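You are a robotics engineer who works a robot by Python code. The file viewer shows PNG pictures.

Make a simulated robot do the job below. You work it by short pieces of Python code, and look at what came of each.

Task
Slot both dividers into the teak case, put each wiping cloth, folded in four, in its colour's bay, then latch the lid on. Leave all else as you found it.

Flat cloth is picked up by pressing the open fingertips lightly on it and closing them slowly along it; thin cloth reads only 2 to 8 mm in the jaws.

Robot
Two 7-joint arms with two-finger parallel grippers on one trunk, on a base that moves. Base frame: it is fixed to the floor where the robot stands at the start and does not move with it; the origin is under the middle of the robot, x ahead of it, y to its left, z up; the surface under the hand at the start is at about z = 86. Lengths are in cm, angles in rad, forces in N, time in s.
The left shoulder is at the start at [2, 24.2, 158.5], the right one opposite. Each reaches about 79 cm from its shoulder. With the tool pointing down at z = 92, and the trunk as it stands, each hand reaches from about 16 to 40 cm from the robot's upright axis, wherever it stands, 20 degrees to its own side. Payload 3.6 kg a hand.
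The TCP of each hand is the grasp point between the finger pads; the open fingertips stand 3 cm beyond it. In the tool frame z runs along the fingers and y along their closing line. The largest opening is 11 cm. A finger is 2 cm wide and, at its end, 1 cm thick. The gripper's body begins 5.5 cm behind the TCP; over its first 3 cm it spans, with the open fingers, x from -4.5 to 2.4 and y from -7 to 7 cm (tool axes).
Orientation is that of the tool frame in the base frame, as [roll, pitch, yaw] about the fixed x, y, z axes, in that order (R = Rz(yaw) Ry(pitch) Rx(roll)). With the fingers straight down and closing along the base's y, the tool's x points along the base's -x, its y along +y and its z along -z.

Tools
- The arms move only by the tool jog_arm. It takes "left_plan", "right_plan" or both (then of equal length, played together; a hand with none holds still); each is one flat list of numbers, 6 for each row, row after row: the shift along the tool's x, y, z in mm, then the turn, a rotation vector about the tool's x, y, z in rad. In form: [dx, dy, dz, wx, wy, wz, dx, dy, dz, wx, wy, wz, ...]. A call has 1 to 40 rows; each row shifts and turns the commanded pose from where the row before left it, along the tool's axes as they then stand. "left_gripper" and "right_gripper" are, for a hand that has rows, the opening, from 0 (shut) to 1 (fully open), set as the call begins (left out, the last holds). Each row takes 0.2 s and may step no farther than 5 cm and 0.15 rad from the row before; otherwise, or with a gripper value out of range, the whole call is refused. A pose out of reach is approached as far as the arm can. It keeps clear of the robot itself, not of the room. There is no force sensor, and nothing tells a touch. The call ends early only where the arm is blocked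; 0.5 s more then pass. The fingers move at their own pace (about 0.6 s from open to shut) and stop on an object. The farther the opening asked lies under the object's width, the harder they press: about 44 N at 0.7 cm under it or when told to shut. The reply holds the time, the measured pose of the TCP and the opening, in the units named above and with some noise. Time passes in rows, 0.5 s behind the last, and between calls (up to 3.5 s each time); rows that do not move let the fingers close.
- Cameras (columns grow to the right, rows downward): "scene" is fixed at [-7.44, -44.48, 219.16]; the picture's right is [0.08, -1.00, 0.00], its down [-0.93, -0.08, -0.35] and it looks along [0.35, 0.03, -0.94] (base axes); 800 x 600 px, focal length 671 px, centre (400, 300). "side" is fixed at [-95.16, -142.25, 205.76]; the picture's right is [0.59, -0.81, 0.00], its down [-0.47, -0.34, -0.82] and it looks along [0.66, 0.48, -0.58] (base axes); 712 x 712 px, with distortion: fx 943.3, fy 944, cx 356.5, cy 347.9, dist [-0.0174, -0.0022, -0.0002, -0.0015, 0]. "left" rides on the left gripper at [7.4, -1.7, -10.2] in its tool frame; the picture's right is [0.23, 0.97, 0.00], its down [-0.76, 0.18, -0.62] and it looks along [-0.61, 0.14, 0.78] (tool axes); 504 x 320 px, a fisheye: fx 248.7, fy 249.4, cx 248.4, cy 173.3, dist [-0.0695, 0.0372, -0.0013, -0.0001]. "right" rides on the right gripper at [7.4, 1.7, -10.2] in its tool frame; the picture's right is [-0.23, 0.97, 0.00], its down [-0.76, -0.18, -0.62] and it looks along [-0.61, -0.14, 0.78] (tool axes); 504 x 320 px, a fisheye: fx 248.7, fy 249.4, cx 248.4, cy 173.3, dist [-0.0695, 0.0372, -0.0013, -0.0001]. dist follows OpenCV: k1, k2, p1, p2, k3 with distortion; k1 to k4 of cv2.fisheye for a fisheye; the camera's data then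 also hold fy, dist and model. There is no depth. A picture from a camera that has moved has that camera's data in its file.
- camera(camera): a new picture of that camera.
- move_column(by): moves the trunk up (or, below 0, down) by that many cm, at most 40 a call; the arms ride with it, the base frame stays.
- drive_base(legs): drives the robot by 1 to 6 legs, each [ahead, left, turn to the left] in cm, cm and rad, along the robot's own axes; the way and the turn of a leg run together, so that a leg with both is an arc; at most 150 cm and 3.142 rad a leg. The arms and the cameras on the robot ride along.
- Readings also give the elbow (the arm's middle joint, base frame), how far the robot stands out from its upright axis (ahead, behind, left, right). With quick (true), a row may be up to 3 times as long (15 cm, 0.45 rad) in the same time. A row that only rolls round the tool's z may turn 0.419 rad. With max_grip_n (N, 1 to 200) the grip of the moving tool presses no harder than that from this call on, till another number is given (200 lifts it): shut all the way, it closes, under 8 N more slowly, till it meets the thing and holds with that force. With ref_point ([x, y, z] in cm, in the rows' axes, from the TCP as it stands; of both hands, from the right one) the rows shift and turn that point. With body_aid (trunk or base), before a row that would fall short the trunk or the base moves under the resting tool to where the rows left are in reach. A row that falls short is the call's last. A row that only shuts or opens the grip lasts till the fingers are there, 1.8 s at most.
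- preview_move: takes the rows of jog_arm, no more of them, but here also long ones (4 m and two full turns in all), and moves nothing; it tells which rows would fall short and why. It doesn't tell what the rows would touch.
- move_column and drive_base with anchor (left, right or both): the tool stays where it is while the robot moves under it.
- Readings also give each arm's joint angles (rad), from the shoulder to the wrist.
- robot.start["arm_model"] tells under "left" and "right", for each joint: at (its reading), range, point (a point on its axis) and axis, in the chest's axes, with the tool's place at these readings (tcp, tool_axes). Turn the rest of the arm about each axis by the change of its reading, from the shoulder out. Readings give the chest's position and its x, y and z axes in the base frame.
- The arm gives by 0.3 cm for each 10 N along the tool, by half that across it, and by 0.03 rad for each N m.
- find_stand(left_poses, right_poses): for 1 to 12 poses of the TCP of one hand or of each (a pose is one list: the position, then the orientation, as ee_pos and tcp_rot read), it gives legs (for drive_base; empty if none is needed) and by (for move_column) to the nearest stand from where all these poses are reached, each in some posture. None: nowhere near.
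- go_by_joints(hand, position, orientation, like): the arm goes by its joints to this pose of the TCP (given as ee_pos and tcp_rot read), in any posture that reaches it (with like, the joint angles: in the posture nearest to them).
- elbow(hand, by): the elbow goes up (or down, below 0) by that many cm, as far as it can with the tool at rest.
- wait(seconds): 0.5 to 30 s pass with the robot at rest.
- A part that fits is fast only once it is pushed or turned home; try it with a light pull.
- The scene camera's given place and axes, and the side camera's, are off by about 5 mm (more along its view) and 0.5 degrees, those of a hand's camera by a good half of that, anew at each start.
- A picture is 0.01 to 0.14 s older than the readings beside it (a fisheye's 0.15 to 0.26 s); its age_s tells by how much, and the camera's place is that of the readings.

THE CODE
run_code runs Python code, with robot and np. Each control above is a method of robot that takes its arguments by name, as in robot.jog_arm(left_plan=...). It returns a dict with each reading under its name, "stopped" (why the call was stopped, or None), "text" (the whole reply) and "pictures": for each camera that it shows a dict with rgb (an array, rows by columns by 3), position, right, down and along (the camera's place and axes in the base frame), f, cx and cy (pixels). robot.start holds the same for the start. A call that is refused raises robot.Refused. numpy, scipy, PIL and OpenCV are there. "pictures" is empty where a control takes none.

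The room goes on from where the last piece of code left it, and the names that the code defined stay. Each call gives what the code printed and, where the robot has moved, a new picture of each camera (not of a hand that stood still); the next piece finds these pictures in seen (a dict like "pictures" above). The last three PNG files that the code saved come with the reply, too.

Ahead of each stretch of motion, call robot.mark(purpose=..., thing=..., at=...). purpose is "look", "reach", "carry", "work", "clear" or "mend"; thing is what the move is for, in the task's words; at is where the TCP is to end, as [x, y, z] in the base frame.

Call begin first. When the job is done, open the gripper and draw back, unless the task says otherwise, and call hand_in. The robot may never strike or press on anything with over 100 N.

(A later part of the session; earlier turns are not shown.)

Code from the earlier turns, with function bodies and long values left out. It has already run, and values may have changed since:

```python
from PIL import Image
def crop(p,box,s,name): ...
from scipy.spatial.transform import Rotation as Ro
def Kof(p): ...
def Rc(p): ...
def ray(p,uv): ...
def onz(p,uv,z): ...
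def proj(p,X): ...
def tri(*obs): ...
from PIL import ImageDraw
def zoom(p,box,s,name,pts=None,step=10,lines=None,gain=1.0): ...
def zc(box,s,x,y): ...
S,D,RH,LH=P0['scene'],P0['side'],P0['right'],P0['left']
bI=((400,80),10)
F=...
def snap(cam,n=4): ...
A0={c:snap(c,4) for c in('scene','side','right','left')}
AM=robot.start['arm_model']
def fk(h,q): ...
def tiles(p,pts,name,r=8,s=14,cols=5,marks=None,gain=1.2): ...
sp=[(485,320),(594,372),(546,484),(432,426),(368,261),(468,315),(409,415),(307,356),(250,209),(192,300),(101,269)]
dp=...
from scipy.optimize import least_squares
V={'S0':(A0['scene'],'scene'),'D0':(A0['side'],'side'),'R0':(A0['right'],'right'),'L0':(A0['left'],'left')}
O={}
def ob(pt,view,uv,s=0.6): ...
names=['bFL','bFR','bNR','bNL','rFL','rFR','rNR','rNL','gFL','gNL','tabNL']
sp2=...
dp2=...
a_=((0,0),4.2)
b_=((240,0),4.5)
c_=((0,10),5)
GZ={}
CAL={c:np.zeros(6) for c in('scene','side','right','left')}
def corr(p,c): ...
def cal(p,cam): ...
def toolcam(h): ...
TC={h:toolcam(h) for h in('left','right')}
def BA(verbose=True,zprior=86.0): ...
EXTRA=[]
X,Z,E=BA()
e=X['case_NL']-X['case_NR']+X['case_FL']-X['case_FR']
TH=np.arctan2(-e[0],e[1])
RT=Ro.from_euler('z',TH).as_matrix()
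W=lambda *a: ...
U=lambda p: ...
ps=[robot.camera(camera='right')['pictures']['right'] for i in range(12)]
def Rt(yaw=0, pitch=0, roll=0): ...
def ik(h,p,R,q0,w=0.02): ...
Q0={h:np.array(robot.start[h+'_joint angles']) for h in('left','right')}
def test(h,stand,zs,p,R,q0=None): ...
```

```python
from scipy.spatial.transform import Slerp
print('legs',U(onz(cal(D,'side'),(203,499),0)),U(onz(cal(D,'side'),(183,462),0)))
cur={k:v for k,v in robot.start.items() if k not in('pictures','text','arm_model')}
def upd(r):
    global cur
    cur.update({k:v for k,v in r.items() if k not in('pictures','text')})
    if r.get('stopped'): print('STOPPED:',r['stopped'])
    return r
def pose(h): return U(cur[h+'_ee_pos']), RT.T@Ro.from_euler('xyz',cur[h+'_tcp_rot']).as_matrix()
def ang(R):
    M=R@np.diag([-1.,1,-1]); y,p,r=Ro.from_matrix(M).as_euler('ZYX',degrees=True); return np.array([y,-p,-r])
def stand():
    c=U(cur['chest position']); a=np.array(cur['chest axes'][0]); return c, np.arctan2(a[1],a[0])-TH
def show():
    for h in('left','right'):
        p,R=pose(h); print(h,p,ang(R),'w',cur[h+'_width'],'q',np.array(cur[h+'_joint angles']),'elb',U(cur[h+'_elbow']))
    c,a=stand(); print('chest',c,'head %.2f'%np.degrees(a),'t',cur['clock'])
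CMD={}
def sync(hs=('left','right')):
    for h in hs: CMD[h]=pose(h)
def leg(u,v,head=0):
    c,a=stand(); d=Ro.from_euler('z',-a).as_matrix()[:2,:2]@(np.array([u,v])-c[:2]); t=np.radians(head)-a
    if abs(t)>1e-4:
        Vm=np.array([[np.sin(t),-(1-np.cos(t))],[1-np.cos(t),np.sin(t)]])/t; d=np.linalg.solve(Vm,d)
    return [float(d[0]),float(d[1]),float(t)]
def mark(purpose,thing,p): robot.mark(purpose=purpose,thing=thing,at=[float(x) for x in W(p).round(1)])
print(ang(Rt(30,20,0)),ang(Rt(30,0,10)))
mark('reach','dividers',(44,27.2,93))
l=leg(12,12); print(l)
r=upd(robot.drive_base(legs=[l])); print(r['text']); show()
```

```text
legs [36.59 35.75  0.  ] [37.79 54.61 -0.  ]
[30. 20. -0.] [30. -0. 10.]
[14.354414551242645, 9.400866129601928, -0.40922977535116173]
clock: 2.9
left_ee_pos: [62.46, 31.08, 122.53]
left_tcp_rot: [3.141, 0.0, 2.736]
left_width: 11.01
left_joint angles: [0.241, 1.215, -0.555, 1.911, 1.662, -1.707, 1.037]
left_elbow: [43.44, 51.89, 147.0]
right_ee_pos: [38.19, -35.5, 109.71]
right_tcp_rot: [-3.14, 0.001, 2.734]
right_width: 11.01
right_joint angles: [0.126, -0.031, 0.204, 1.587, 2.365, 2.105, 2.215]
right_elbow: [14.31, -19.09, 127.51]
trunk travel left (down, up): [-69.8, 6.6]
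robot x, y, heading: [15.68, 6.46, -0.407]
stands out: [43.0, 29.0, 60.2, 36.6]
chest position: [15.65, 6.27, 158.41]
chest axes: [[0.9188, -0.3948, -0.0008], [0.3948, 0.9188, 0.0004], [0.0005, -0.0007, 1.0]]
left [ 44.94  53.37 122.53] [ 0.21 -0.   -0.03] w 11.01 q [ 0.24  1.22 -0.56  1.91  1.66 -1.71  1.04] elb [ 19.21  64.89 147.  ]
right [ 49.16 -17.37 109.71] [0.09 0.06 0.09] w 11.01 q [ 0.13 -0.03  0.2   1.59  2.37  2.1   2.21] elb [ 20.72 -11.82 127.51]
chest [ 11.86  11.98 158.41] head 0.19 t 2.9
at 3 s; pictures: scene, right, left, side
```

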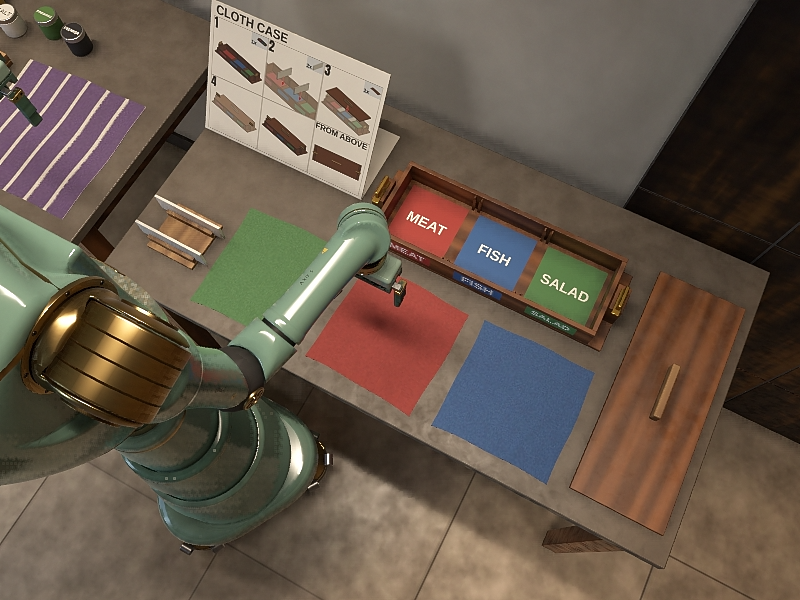

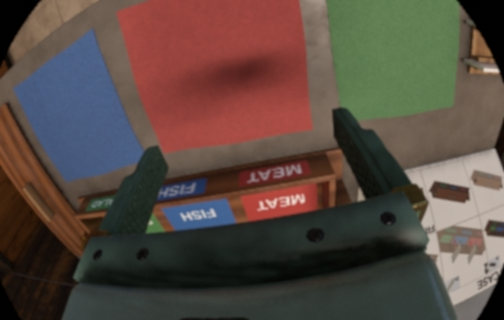

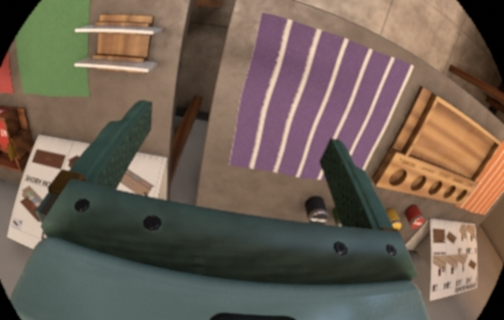

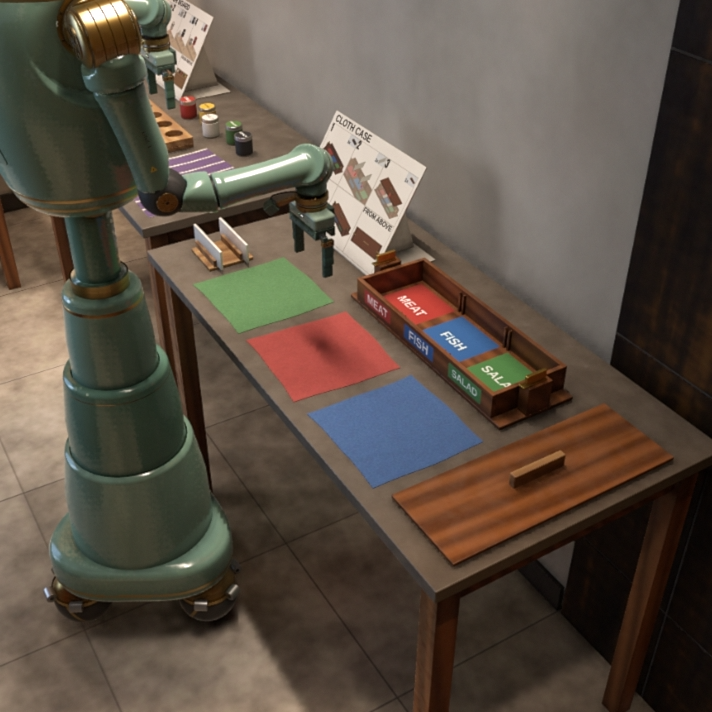

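```python
V['R1']=(snap('right'),'right'); V['L1']=(snap('left'),'left')
nR=['bFL','bFR','bNR','bNL','rFL','rFR','rNR','gFL','gFR','case_NL','base_NL']
tiles(V['R1'][0],proj(cal(*V['R1']),[X[k] for k in nR]),'a.png')
nL=['gFL','gFR','rFL','d1a','d1b','d2a','d2b']
tiles(V['L1'][0],proj(cal(*V['L1']),[X[k] for k in nL]),'b.png')
print(U(tri((cal(*V['L1']),(230,163)),(cal(S,'scene'),(146,107)))[0]))
```

```text
[70.92 55.38 87.65]
at 3 s; pictures: a.png, b.png
```

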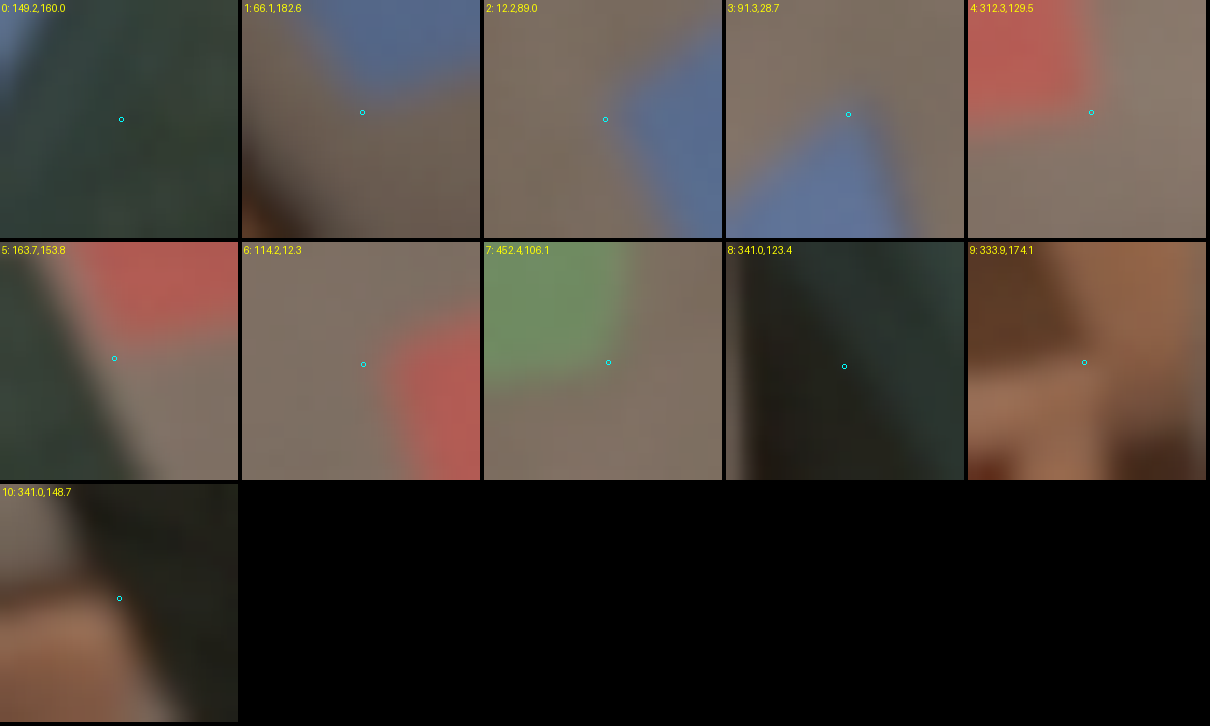

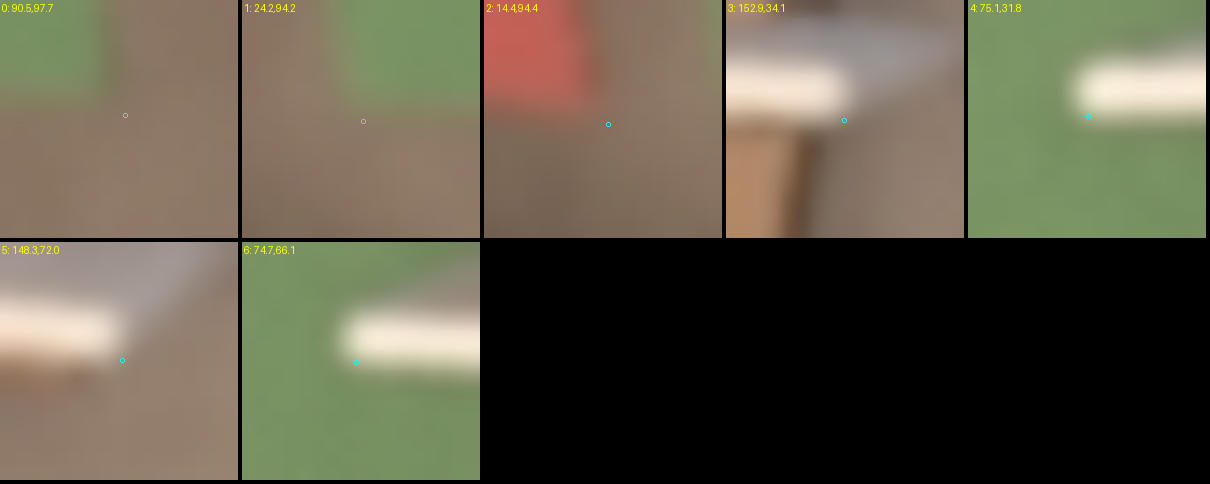

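```python
for k,uv in dict(bFR=(66.7,182.1),bNR=(12.3,88.2),bNL=(92.2,26.8),rFL=(312.7,129.6),rFR=(164.2,153.3),rNR=(115,11.3),gFL=(452.5,106.3),case_NL=(334.6,173.2)).items(): ob(k,'R1',uv,.6)
for k,uv in dict(gFL=(89.1,96.5),gFR=(23.4,93.2),rFL=(13.6,93.4),d1a=(152.7,32.1),d1b=(74.3,29.9),d2a=(147.9,70.1),d2b=(74,64.4)).items(): ob(k,'L1',uv,.6)
def dense(start,wps,rad=4.0):
    P=[np.array(start[0],float)]; Rs=[start[1]]; rr=[0]
    for w in wps:
        P.append(np.array(w[0],float)); Rs.append(Rs[-1] if (len(w)<2 or w[1] is None) else w[1]); rr.append(w[2] if len(w)>2 else rad)
    return P,Rs,rr
def plan(start,wps,v=4.2,w=0.13,n=None,rad=4.0,ease=True):
    P,Rs,rr=dense(start,wps,rad); m=len(P)
    rot=Ro.from_matrix(np.array(Rs)); sl=Slerp(np.arange(m),rot)
    ts=np.linspace(0,m-1,200*(m-1)+1); L=[np.linalg.norm(P[i+1]-P[i]) for i in range(m-1)]
    pos=np.array([np.interp(ts,np.arange(m),np.array(P)[:,k]) for k in range(3)]).T
    for i in range(1,m-1):
        if rr[i]<=0 or L[i-1]<1e-6 or L[i]<1e-6: continue
        a=min(rr[i]/L[i-1],.5); b=min(rr[i]/L[i],.5); A=P[i]+(P[i-1]-P[i])*a; B=P[i]+(P[i+1]-P[i])*b
        for j in np.where((ts>i-a)&(ts<i+b))[0]:
            s=.5*(ts[j]-(i-a))/a if ts[j]<i else .5+.5*(ts[j]-i)/b
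            pos[j]=(1-s)**2*A+2*s*(1-s)*P[i]+s*s*B
    R=sl(ts); dr=(R[:-1].inv()*R[1:]).magnitude(); dp=np.linalg.norm(np.diff(pos,axis=0),axis=1)
    c=np.r_[0,np.cumsum(np.maximum(dp/v,dr/w)+1e-9)]
    N=max(1,int(np.ceil(c[-1]+(1 if ease and c[-1]>1 else 0)))); N=max(N,n or 0)
    wt=np.ones(N)
    if ease and N>2: wt[0]=wt[-1]=.5
    tt=np.interp(np.cumsum(wt)/wt.sum()*c[-1],c,ts); tt[-1]=m-1
    return [(np.array([np.interp(t,ts,pos[:,k]) for k in range(3)]),sl(min(t,m-1)).as_matrix()) for t in tt]
def rows(start,poses):
    out=[]; p,R=start
    for q,Q in poses:
        out+=list(10*R.T@(q-p))+list(Ro.from_matrix(R.T@Q).as_rotvec()); p,R=q,Q
    return [float(x) for x in out]
def go(left=None,right=None,lg=None,rg=None,preview=False,quiet=False,extra=None,**kw):
    Wp={h:w for h,w in(('left',left),('right',right)) if w is not None}
    n0=kw.pop('n',0)
    N=max([len(plan(CMD[h],w,**kw)) for h,w in Wp.items()]+[n0]); Pl={h:plan(CMD[h],w,n=N,**kw) for h,w in Wp.items()}
    return play(Pl,lg,rg,preview,quiet,extra)
def play(Pl,lg=None,rg=None,preview=False,quiet=False,extra=None):
    a={h+'_plan':rows(CMD[h],Pl[h]) for h in Pl}
    if preview:
        r=robot.preview_move(**a); print(len(list(Pl.values())[0]),'rows:',r['text']); return r
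    if lg is not None: a['left_gripper']=float(min(1,lg/11))
    if rg is not None: a['right_gripper']=float(min(1,rg/11))
    a.update(extra or {})
    r=upd(robot.jog_arm(**a))
    for h in Pl:
        CMD[h]=Pl[h][-1]; p,R=pose(h)
        if not quiet: print(h,'at',p,ang(R),'err',p-CMD[h][0],'w',cur[h+'_width'])
    if r.get('stopped'): print(r['text']); raise RuntimeError('stopped')
    return r
r=upd(robot.move_column(by=-25,anchor='right')); show(); sync()
X,Z,E=BA(); 
for k in['d1a','d1b','d2a','d2b']: print(k,U(X[k]))
go(right=[((44,27,102),Rt(90))],preview=True)
```

```text
left [ 45.07  53.44 103.06] [ 0.21 -0.   -0.03] w 11.01 q [ 0.22  1.24 -0.53  1.94  1.65 -1.68  1.04] elb [ 19.35  65.34 128.13]
right [ 49.06 -17.32 109.81] [ 0.32 -0.    0.03] w 11.01 q [ 0.4   0.68 -0.33  2.06  2.71  2.87  2.46] elb [ 26.52 -30.84 116.8 ]
chest [ 12.73  12.03 138.97] head 0.22 t 6.3
S0 rms 0.17 []
D0 rms 0.2 []
R0 rms 0.34 []
L0 rms 0.28 []
R1 rms 0.24 []
L1 rms 0.17 []
scene [ 0.18 -0.21 -0.47] [0.36 0.14 0.21]
side [ 0.05 -0.35  0.27] [-0.11  0.15  0.12]
right [ 0.1  -0.19 -0.16] [ 0.04  0.14 -0.14]
left [-0.01  0.07  0.35] [-0.1   0.15  0.01]
{'base': np.float64(87.13), 'cloth': np.float64(86.37), 'div': np.float64(92.42), 'floor': np.float64(87.34), 'handle': np.float64(90.25), 'lid': np.float64(87.15), 'rim': np.float64(92.94), 'table': np.float64(86.06)}
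d1a [43.96 37.14 92.42]
d1b [43.82 20.44 92.42]
d2a [50.92 37.05 92.42]
d2b [50.78 20.35 92.42]
14 rows: right hand would fall short: row 13, 14 (row 13: the arm would meet the robot's body; short by 0.9 cm and 0.035 rad; another posture of the arm reaches the last pose; with body_aid the robot looks for a place from which the rows are in reach)
at 6 s; pictures: scene, left, side
```

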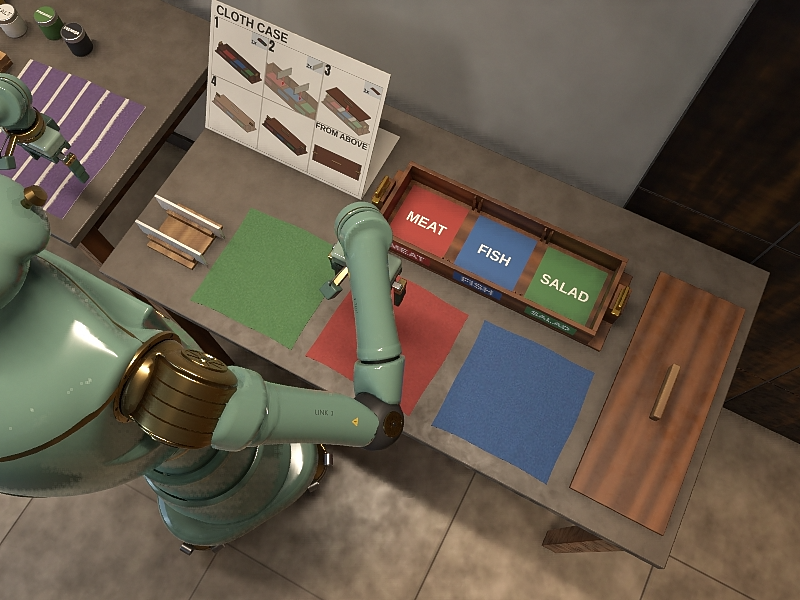

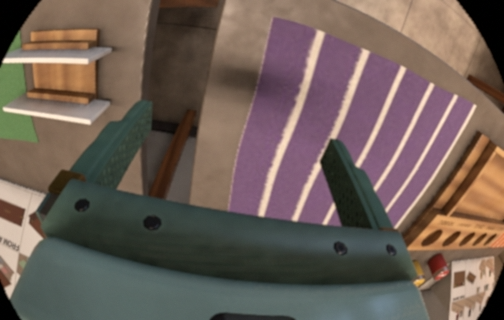

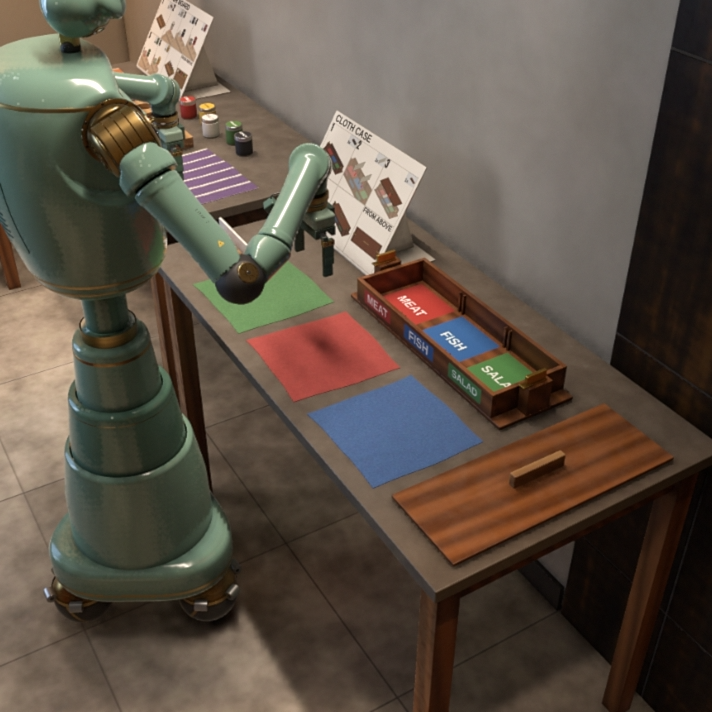

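```python
print(r['text'])
go(right=[((50.85,27.2,101),Rt(90)),((50.85,27.2,93),None)],preview=True)
go(right=[((50.85,27.2,101),Rt(90)),((50.85,27.2,93),None),((50.85,27.2,100),None,0),((52,-5,102),Rt(0))],preview=True)
go(left=[((43.9,30.3,101),Rt(-90)),((43.9,30.3,93),None)],preview=True)
```

```text
clock: 6.3
left_ee_pos: [62.61, 31.09, 103.06]
left_tcp_rot: [3.141, 0.0, 2.736]
left_width: 11.01
left_joint angles: [0.222, 1.237, -0.534, 1.941, 1.653, -1.681, 1.038]
left_elbow: [43.75, 52.25, 128.13]
right_ee_pos: [38.12, -35.41, 109.81]
right_tcp_rot: [-3.141, 0.0, 2.738]
right_width: 11.01
right_joint angles: [0.4, 0.682, -0.33, 2.056, 2.707, 2.873, 2.461]
right_elbow: [12.06, -38.85, 116.8]
right hand out of reach, approached as far as the arm can: row 1
trunk travel left (down, up): [-50.1, 26.2]
robot x, y, heading: [15.66, 6.46, -0.405]
stands out: [43.0, 29.0, 60.6, 50.8]
chest position: [16.46, 5.97, 138.97]
chest axes: [[0.9186, -0.3942, -0.027], [0.3944, 0.919, -0.0001], [0.0248, -0.0106, 0.9996]]
15 rows: right hand would fall short: row 12, 13, 14, 15 (row 12: the arm would meet the robot's body; short by 2.2 cm and 0.087 rad; the last pose is in reach with the trunk moved by -10.0 cm; with body_aid the robot looks for a place from which the rows are in reach)
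28 rows: right hand would fall short: row 12, 13, 14 (row 12: the arm would meet the robot's body; short by 2.4 cm and 0.087 rad; another posture of the arm reaches the last pose; with body_aid the robot looks for a place from which the rows are in reach)
15 rows: every row is in reach
at 6 s; pictures: scene, side
```

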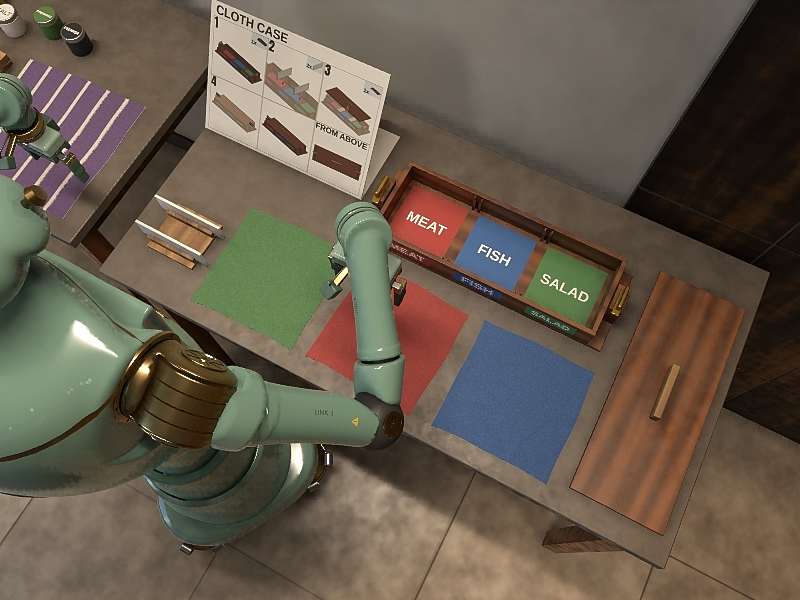

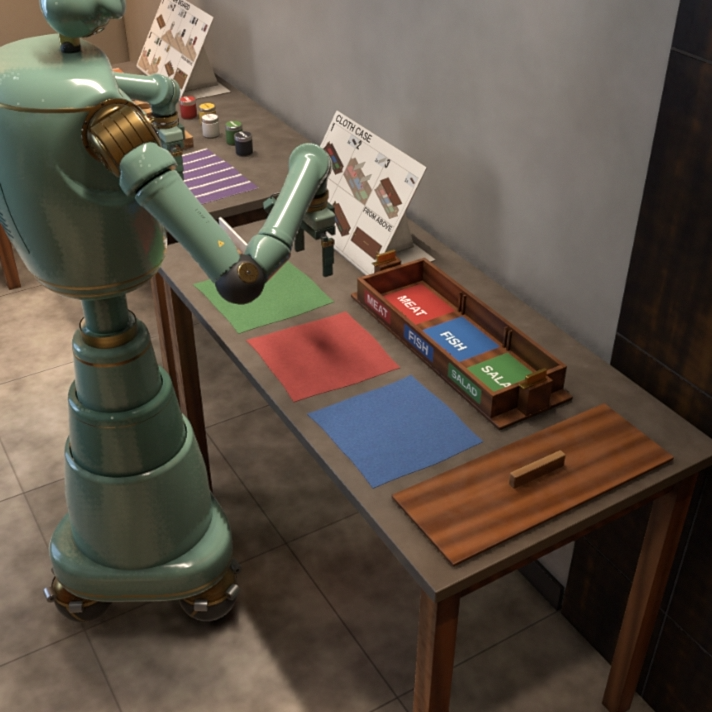

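```python
r=upd(robot.move_column(by=-8)); show(); sync(); print(cur['chest axes'])
for pit in(0,10,20):
    print(pit)
    go(right=[((50.85,27.2,99),Rt(90,pit)),((50.85,27.2,93),None),((50.85,27.2,100),None,0)],preview=True)
    go(right=[((43.9,27.2,99),Rt(90,pit)),((43.9,27.2,93),None),((43.9,27.2,100),None,0)],preview=True)
```

```text
left [45.   53.35 95.02] [ 0.21 -0.   -0.03] w 11.01 q [ 0.38  1.35 -0.74  1.99  1.65 -1.54  1.04] elb [ 20.5   66.25 122.73]
right [ 48.98 -17.38 101.85] [ 0.32 -0.    0.03] w 11.01 q [ 0.41  0.71 -0.32  2.11  2.74  2.87  2.5 ] elb [ 26.99 -31.56 108.88]
chest [ 14.    11.99 130.92] head 0.22 t 7.8
[[0.9173, -0.3936, -0.0606], [0.3944, 0.919, 0.0], [0.0557, -0.0239, 0.9982]]
0
16 rows: right hand would fall short: row 14 (row 14: the arm would meet the robot's body; short by 2.2 cm and 0.017 rad; another posture of the arm reaches the last pose; with body_aid the robot looks for a place from which the rows are in reach)
16 rows: right hand would fall short: row 14 (row 14: the arm would meet the robot's body; short by 2.0 cm and 0.017 rad; another posture of the arm reaches the last pose; with body_aid the robot looks for a place from which the rows are in reach)
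10
16 rows: right hand would fall short: row 14 (row 14: the arm would meet the robot's body; short by 2.3 cm and 0.017 rad; another posture of the arm reaches the last pose; with body_aid the robot looks for a place from which the rows are in reach)
16 rows: right hand would fall short: row 14 (row 14: the arm would meet the robot's body; short by 2.3 cm and 0.017 rad; another posture of the arm reaches the last pose; with body_aid the robot looks for a place from which the rows are in reach)
20
16 rows: right hand would fall short: row 13, 14 (row 13: the arm would meet the robot's body; short by 0.8 cm and 0.035 rad; another posture of the arm reaches the last pose; with body_aid the robot looks for a place from which the rows are in reach)
16 rows: right hand would fall short: row 14 (row 14: the arm would meet the robot's body; short by 3.5 cm and 0.017 rad; another posture of the arm reaches the last pose; with body_aid the robot looks for a place from which the rows are in reach)
at 8 s; pictures: scene, right, left, side
```

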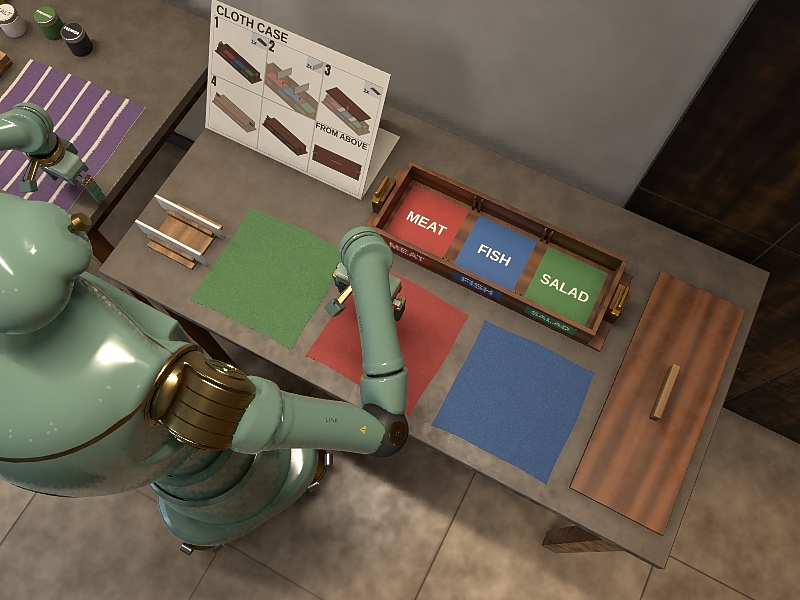

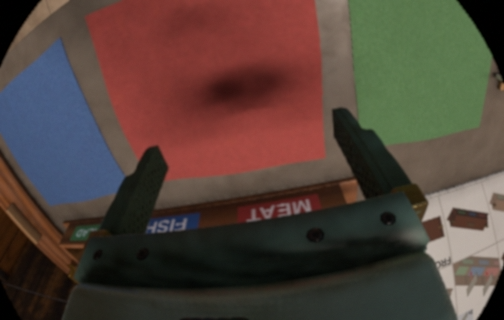

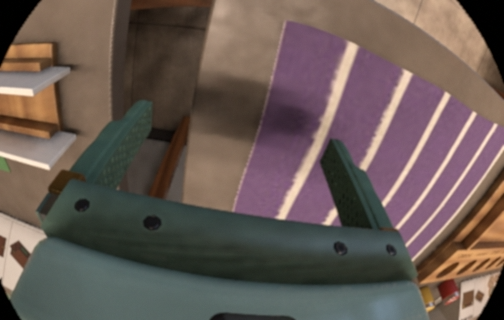

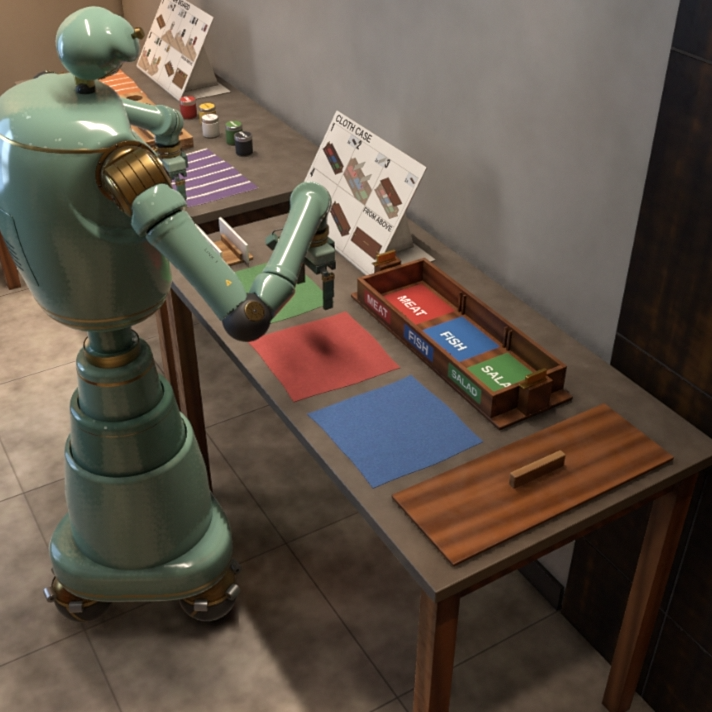

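```python
for uu in(43.9,50.85):
  for pit,vv in((0,26.7),(10,26.7),(20,26.7),(30,26.7)):
    print(uu,pit,vv)
    go(right=[((uu+6,8,101),Rt(50,pit/2)),((uu,vv,99),Rt(90,pit)),((uu,vv,93),None,0)],preview=True,v=2.5)
print(robot.find_stand(right_poses=[list(W(43.9,27,93))+list(Ro.from_matrix(RT@Rt(90)).as_euler('xyz'))]))
```

```text
43.9 0 26.7
21 rows: right hand would fall short: row 20, 21 (row 20: the arm would meet the robot's body; short by 1.3 cm and 0.0 rad; another posture of the arm reaches the last pose; with body_aid the robot looks for a place from which the rows are in reach)
43.9 10 26.7
21 rows: right hand would fall short: row 20, 21 (row 20: the arm would meet the robot's body; short by 1.1 cm and 0.0 rad; another posture of the arm reaches the last pose; with body_aid the robot looks for a place from which the rows are in reach)
43.9 20 26.7
21 rows: right hand would fall short: row 19, 20, 21 (row 19: the arm would meet the robot's body; short by 0.8 cm and 0.017 rad; another posture of the arm reaches the last pose; with body_aid the robot looks for a place from which the rows are in reach)
43.9 30 26.7
21 rows: right hand would fall short: row 18, 19 (row 18: the arm would meet the robot's body; short by 2.5 cm and 0.122 rad; another posture of the arm reaches the last pose; with body_aid the robot looks for a place from which the rows are in reach)
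50.85 0 26.7
22 rows: right hand would fall short: row 20, 21, 22 (row 20: the arm would meet the robot's body; short by 1.2 cm and 0.017 rad; another posture of the arm reaches the last pose; with body_aid the robot looks for a place from which the rows are in reach)
50.85 10 26.7
22 rows: right hand would fall short: row 20, 21, 22 (row 20: the arm would meet the robot's body; short by 1.1 cm and 0.017 rad; another posture of the arm reaches the last pose; with body_aid the robot looks for a place from which the rows are in reach)
50.85 20 26.7
22 rows: right hand would fall short: row 19, 20, 21, 22 (row 19: the arm would meet the robot's body; short by 0.9 cm and 0.035 rad; another posture of the arm reaches the last pose; with body_aid the robot looks for a place from which the rows are in reach)
50.85 30 26.7
22 rows: right hand would fall short: row 18, 19, 20, 21, 22 (row 18: the arm would meet the robot's body; short by 1.2 cm and 0.052 rad; another posture of the arm reaches the last pose; with body_aid the robot looks for a place from which the rows are in reach)
{'stopped': None, 'text': 'legs: []\nby: -10.0', 'legs': [], 'by': -10.0, 'pictures': {}}
at 8 s; pictures: scene, side
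```

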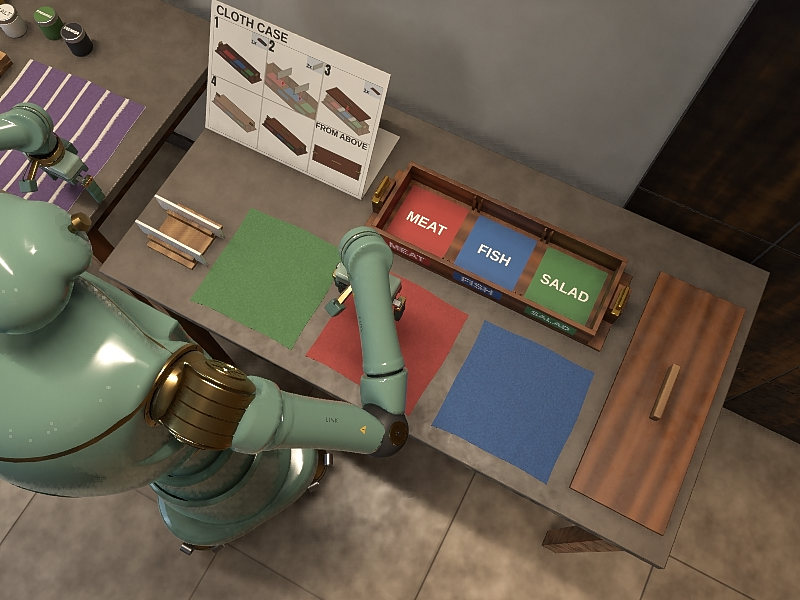

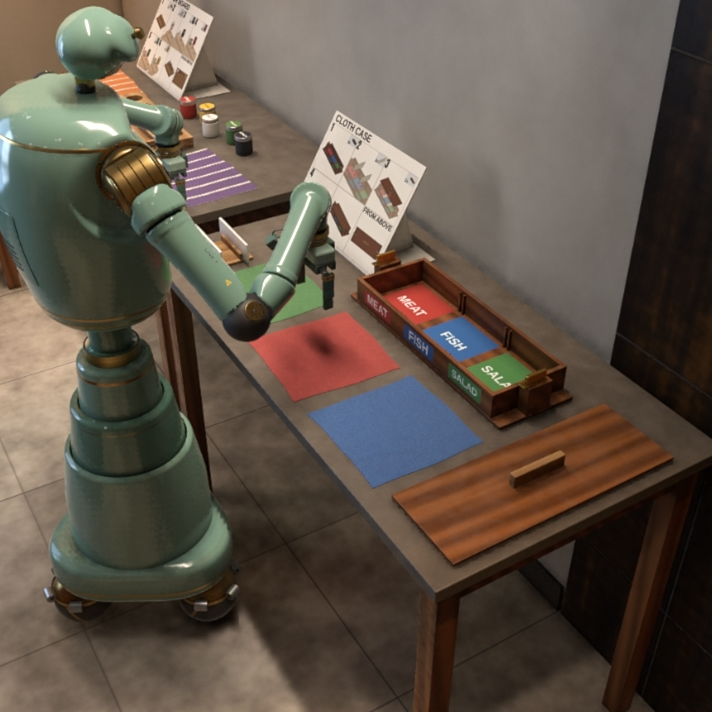

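```python
r=upd(robot.drive_base(legs=[[0,0,float(np.radians(17))]])); show(); sync()
for uu in(43.9,50.85):
    go(right=[((uu,26.7,100),Rt(90)),((uu,26.7,93),None,0)],preview=True)
go(left=[((36,50,101),Rt(-30)),((50.85,30.7,100),Rt(-90)),((50.85,30.7,93),None,0)],preview=True)
```

```text
left [31.44 61.42 94.94] [17.28 -0.    0.03] w 11.01 q [ 0.38  1.35 -0.74  1.99  1.64 -1.54  1.04] elb [  4.64  66.27 122.72]
right [ 56.08  -5.17 101.71] [17.11 -0.   -0.03] w 11.01 q [ 0.41  0.71 -0.32  2.11  2.73  2.87  2.5 ] elb [ 38.75 -25.57 108.94]
chest [ 14.03  12.72 130.8 ] head 17.19 t 9.3
13 rows: every row is in reach
13 rows: every row is in reach
17 rows: every row is in reach
at 9 s; pictures: scene, right, left, side
```

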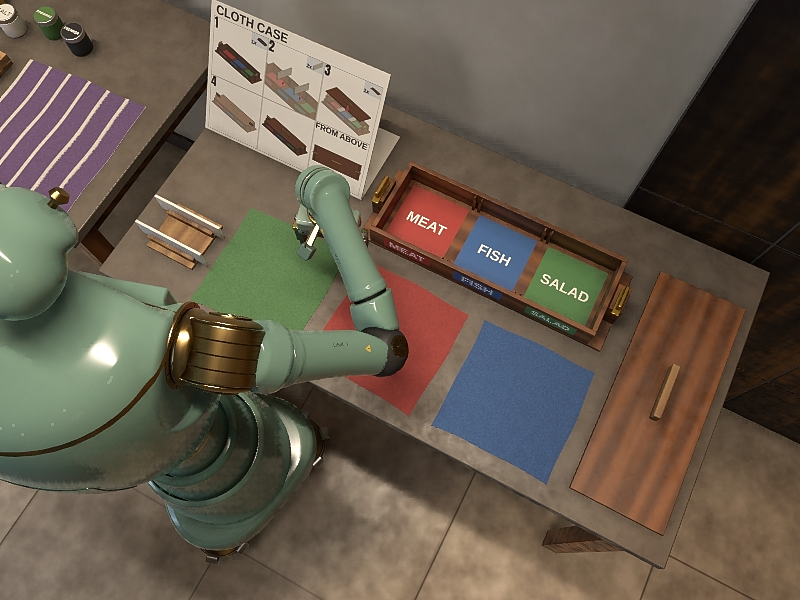

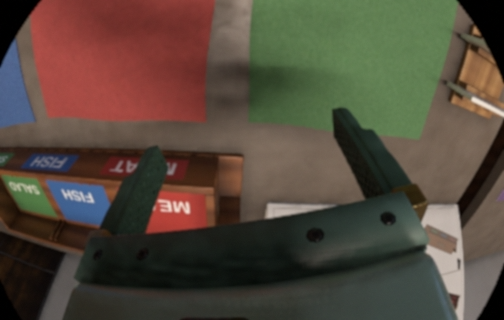

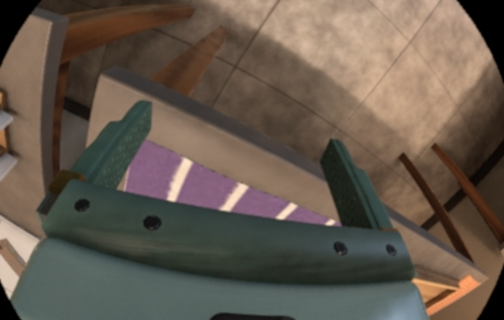

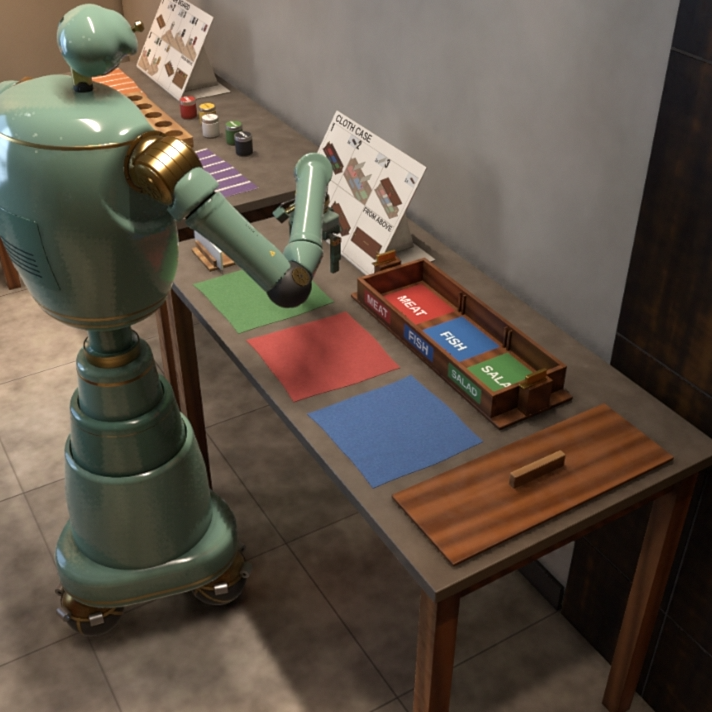

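```python
V['R2']=(snap('right'),'right'); V['S2']=(snap('scene'),'scene')
mark('reach','divider',(50.85,26.7,93))
go(right=[((50.85,26.7,99),Rt(89.5))],rg=4.0)
V['R3']=(snap('right'),'right')
q=cal(*V['R3'])
zoom(q,(100,0,400,240),4,'a.png',pts=proj(q,[X[k] for k in('d1a','d1b','d2a','d2b')]),step=20)
```

```text
right at [50.7  26.89 99.05] [89.37 -0.11  0.09] err [-0.15  0.19  0.05] w 4.02
at 12 s; pictures: scene, right, side, a.png
```

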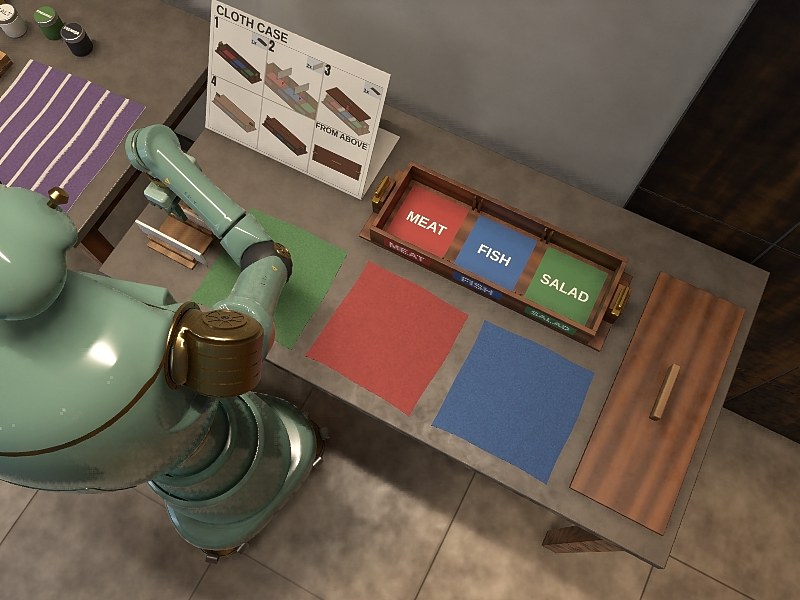

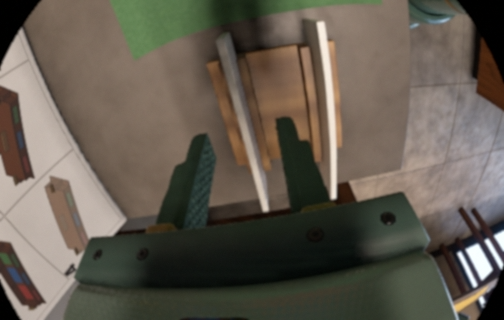

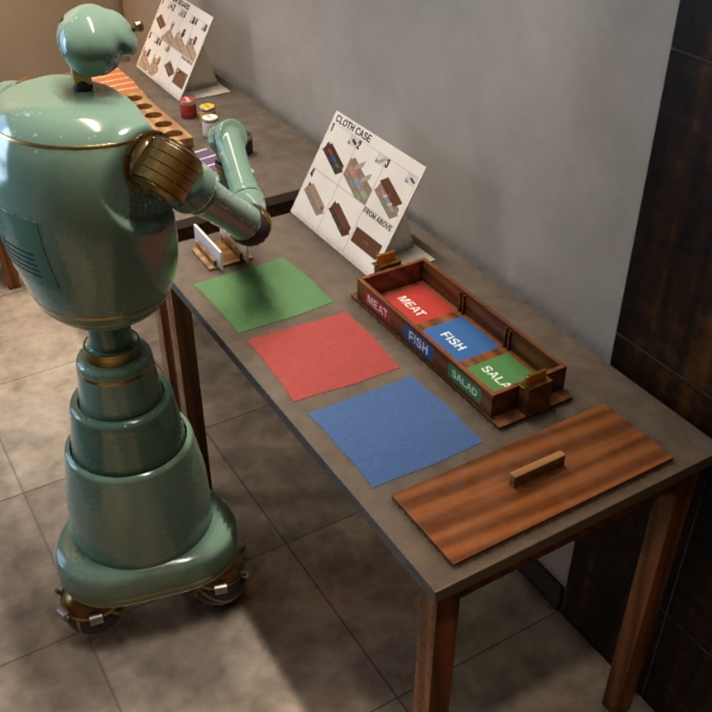

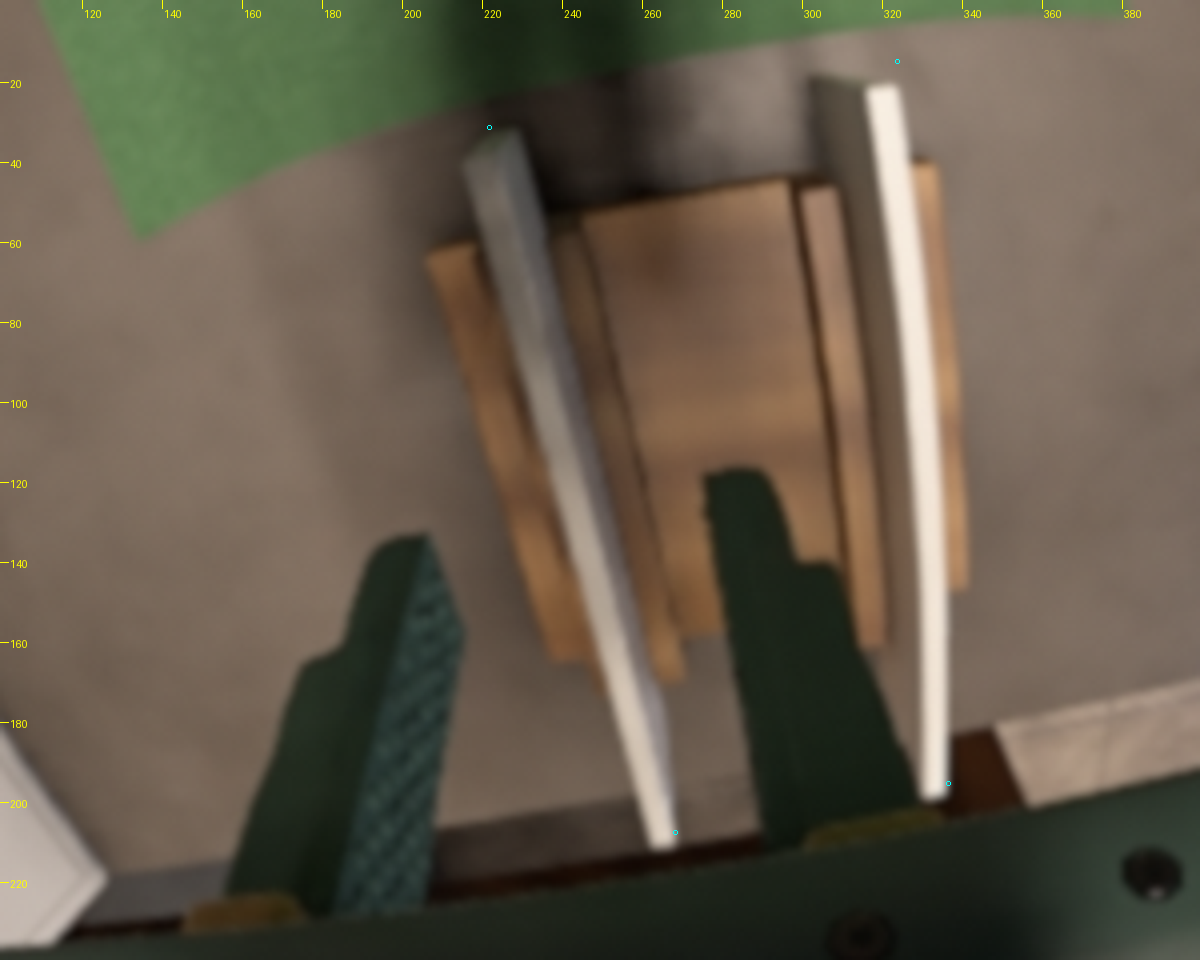

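```python
print(seen['right']['position'],V['R3'][0]['position'],cur['right_ee_pos'])
l2=robot.camera(camera='left')['pictures']['left']; print(l2['position'],l2['along'],cur['left_ee_pos'],cur['left_tcp_rot'])
print(r['pictures'].keys() if r.get('pictures') else None, r['left_ee_pos'])
if r.get('pictures'): print(r['pictures']['left']['position'])
def tc_of(p,h,rd):
    R=Ro.from_euler('xyz',rd[h+'_tcp_rot']).as_matrix(); return R.T@(p['position']-np.array(rd[h+'_ee_pos'])), Rc(p)@R
with np.printoptions(precision=4):
    print(tc_of(V['R3'][0],'right',cur)); print(tc_of(A0['right'],'right',robot.start)); print(tc_of(l2,'left',cur)); print(tc_of(A0['left'],'left',robot.start))
q=cal(*V['R2']); nR2=['rFL','rFR','bFL','gFR','gFL','base_NL','case_NL','d2b','d1b']
tiles(q,proj(q,[X[k] for k in nR2]),'a.png')
zoom(V['L1'][0],(120,85,370,180),5,'b.png',gain=1.8)
zoom(V['R1'][0],(120,85,370,180),5,'c.png',gain=1.8)
```

```text
[ 52.62  -1.53 109.38] [ 52.62  -1.53 109.38] [57.21, 4.5, 99.05]
[ 45.74  42.82 105.14] [ 0.62  0.07 -0.78] [53.32, 43.65, 95.01] [-3.141, 0.0, 3.032]
None [53.28, 43.84, 94.94]
(array([  7.3985,   1.7143, -10.318 ]), array([[-0.224 ,  0.9746, -0.0011],
       [-0.7622, -0.1759, -0.6229],
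       [-0.6074, -0.1387,  0.7822]]))
(array([  7.3412,   1.6196, -10.2636]), array([[-0.2257,  0.9742, -0.0019],
       [-0.7613, -0.1776, -0.6236],
       [-0.6079, -0.1393,  0.7817]]))
(array([  7.4437,  -1.6601, -10.129 ]), array([[ 0.2266,  0.974 , -0.002 ],
       [-0.762 ,  0.176 , -0.6232],
       [-0.6068,  0.1427,  0.782 ]]))
(array([  7.3293,  -1.6782, -10.2937]), array([[ 0.2292,  0.9734, -0.001 ],
       [-0.7609,  0.1785, -0.6238],
       [-0.607 ,  0.1436,  0.7816]]))
at 12 s; pictures: a.png, b.png, c.png
```

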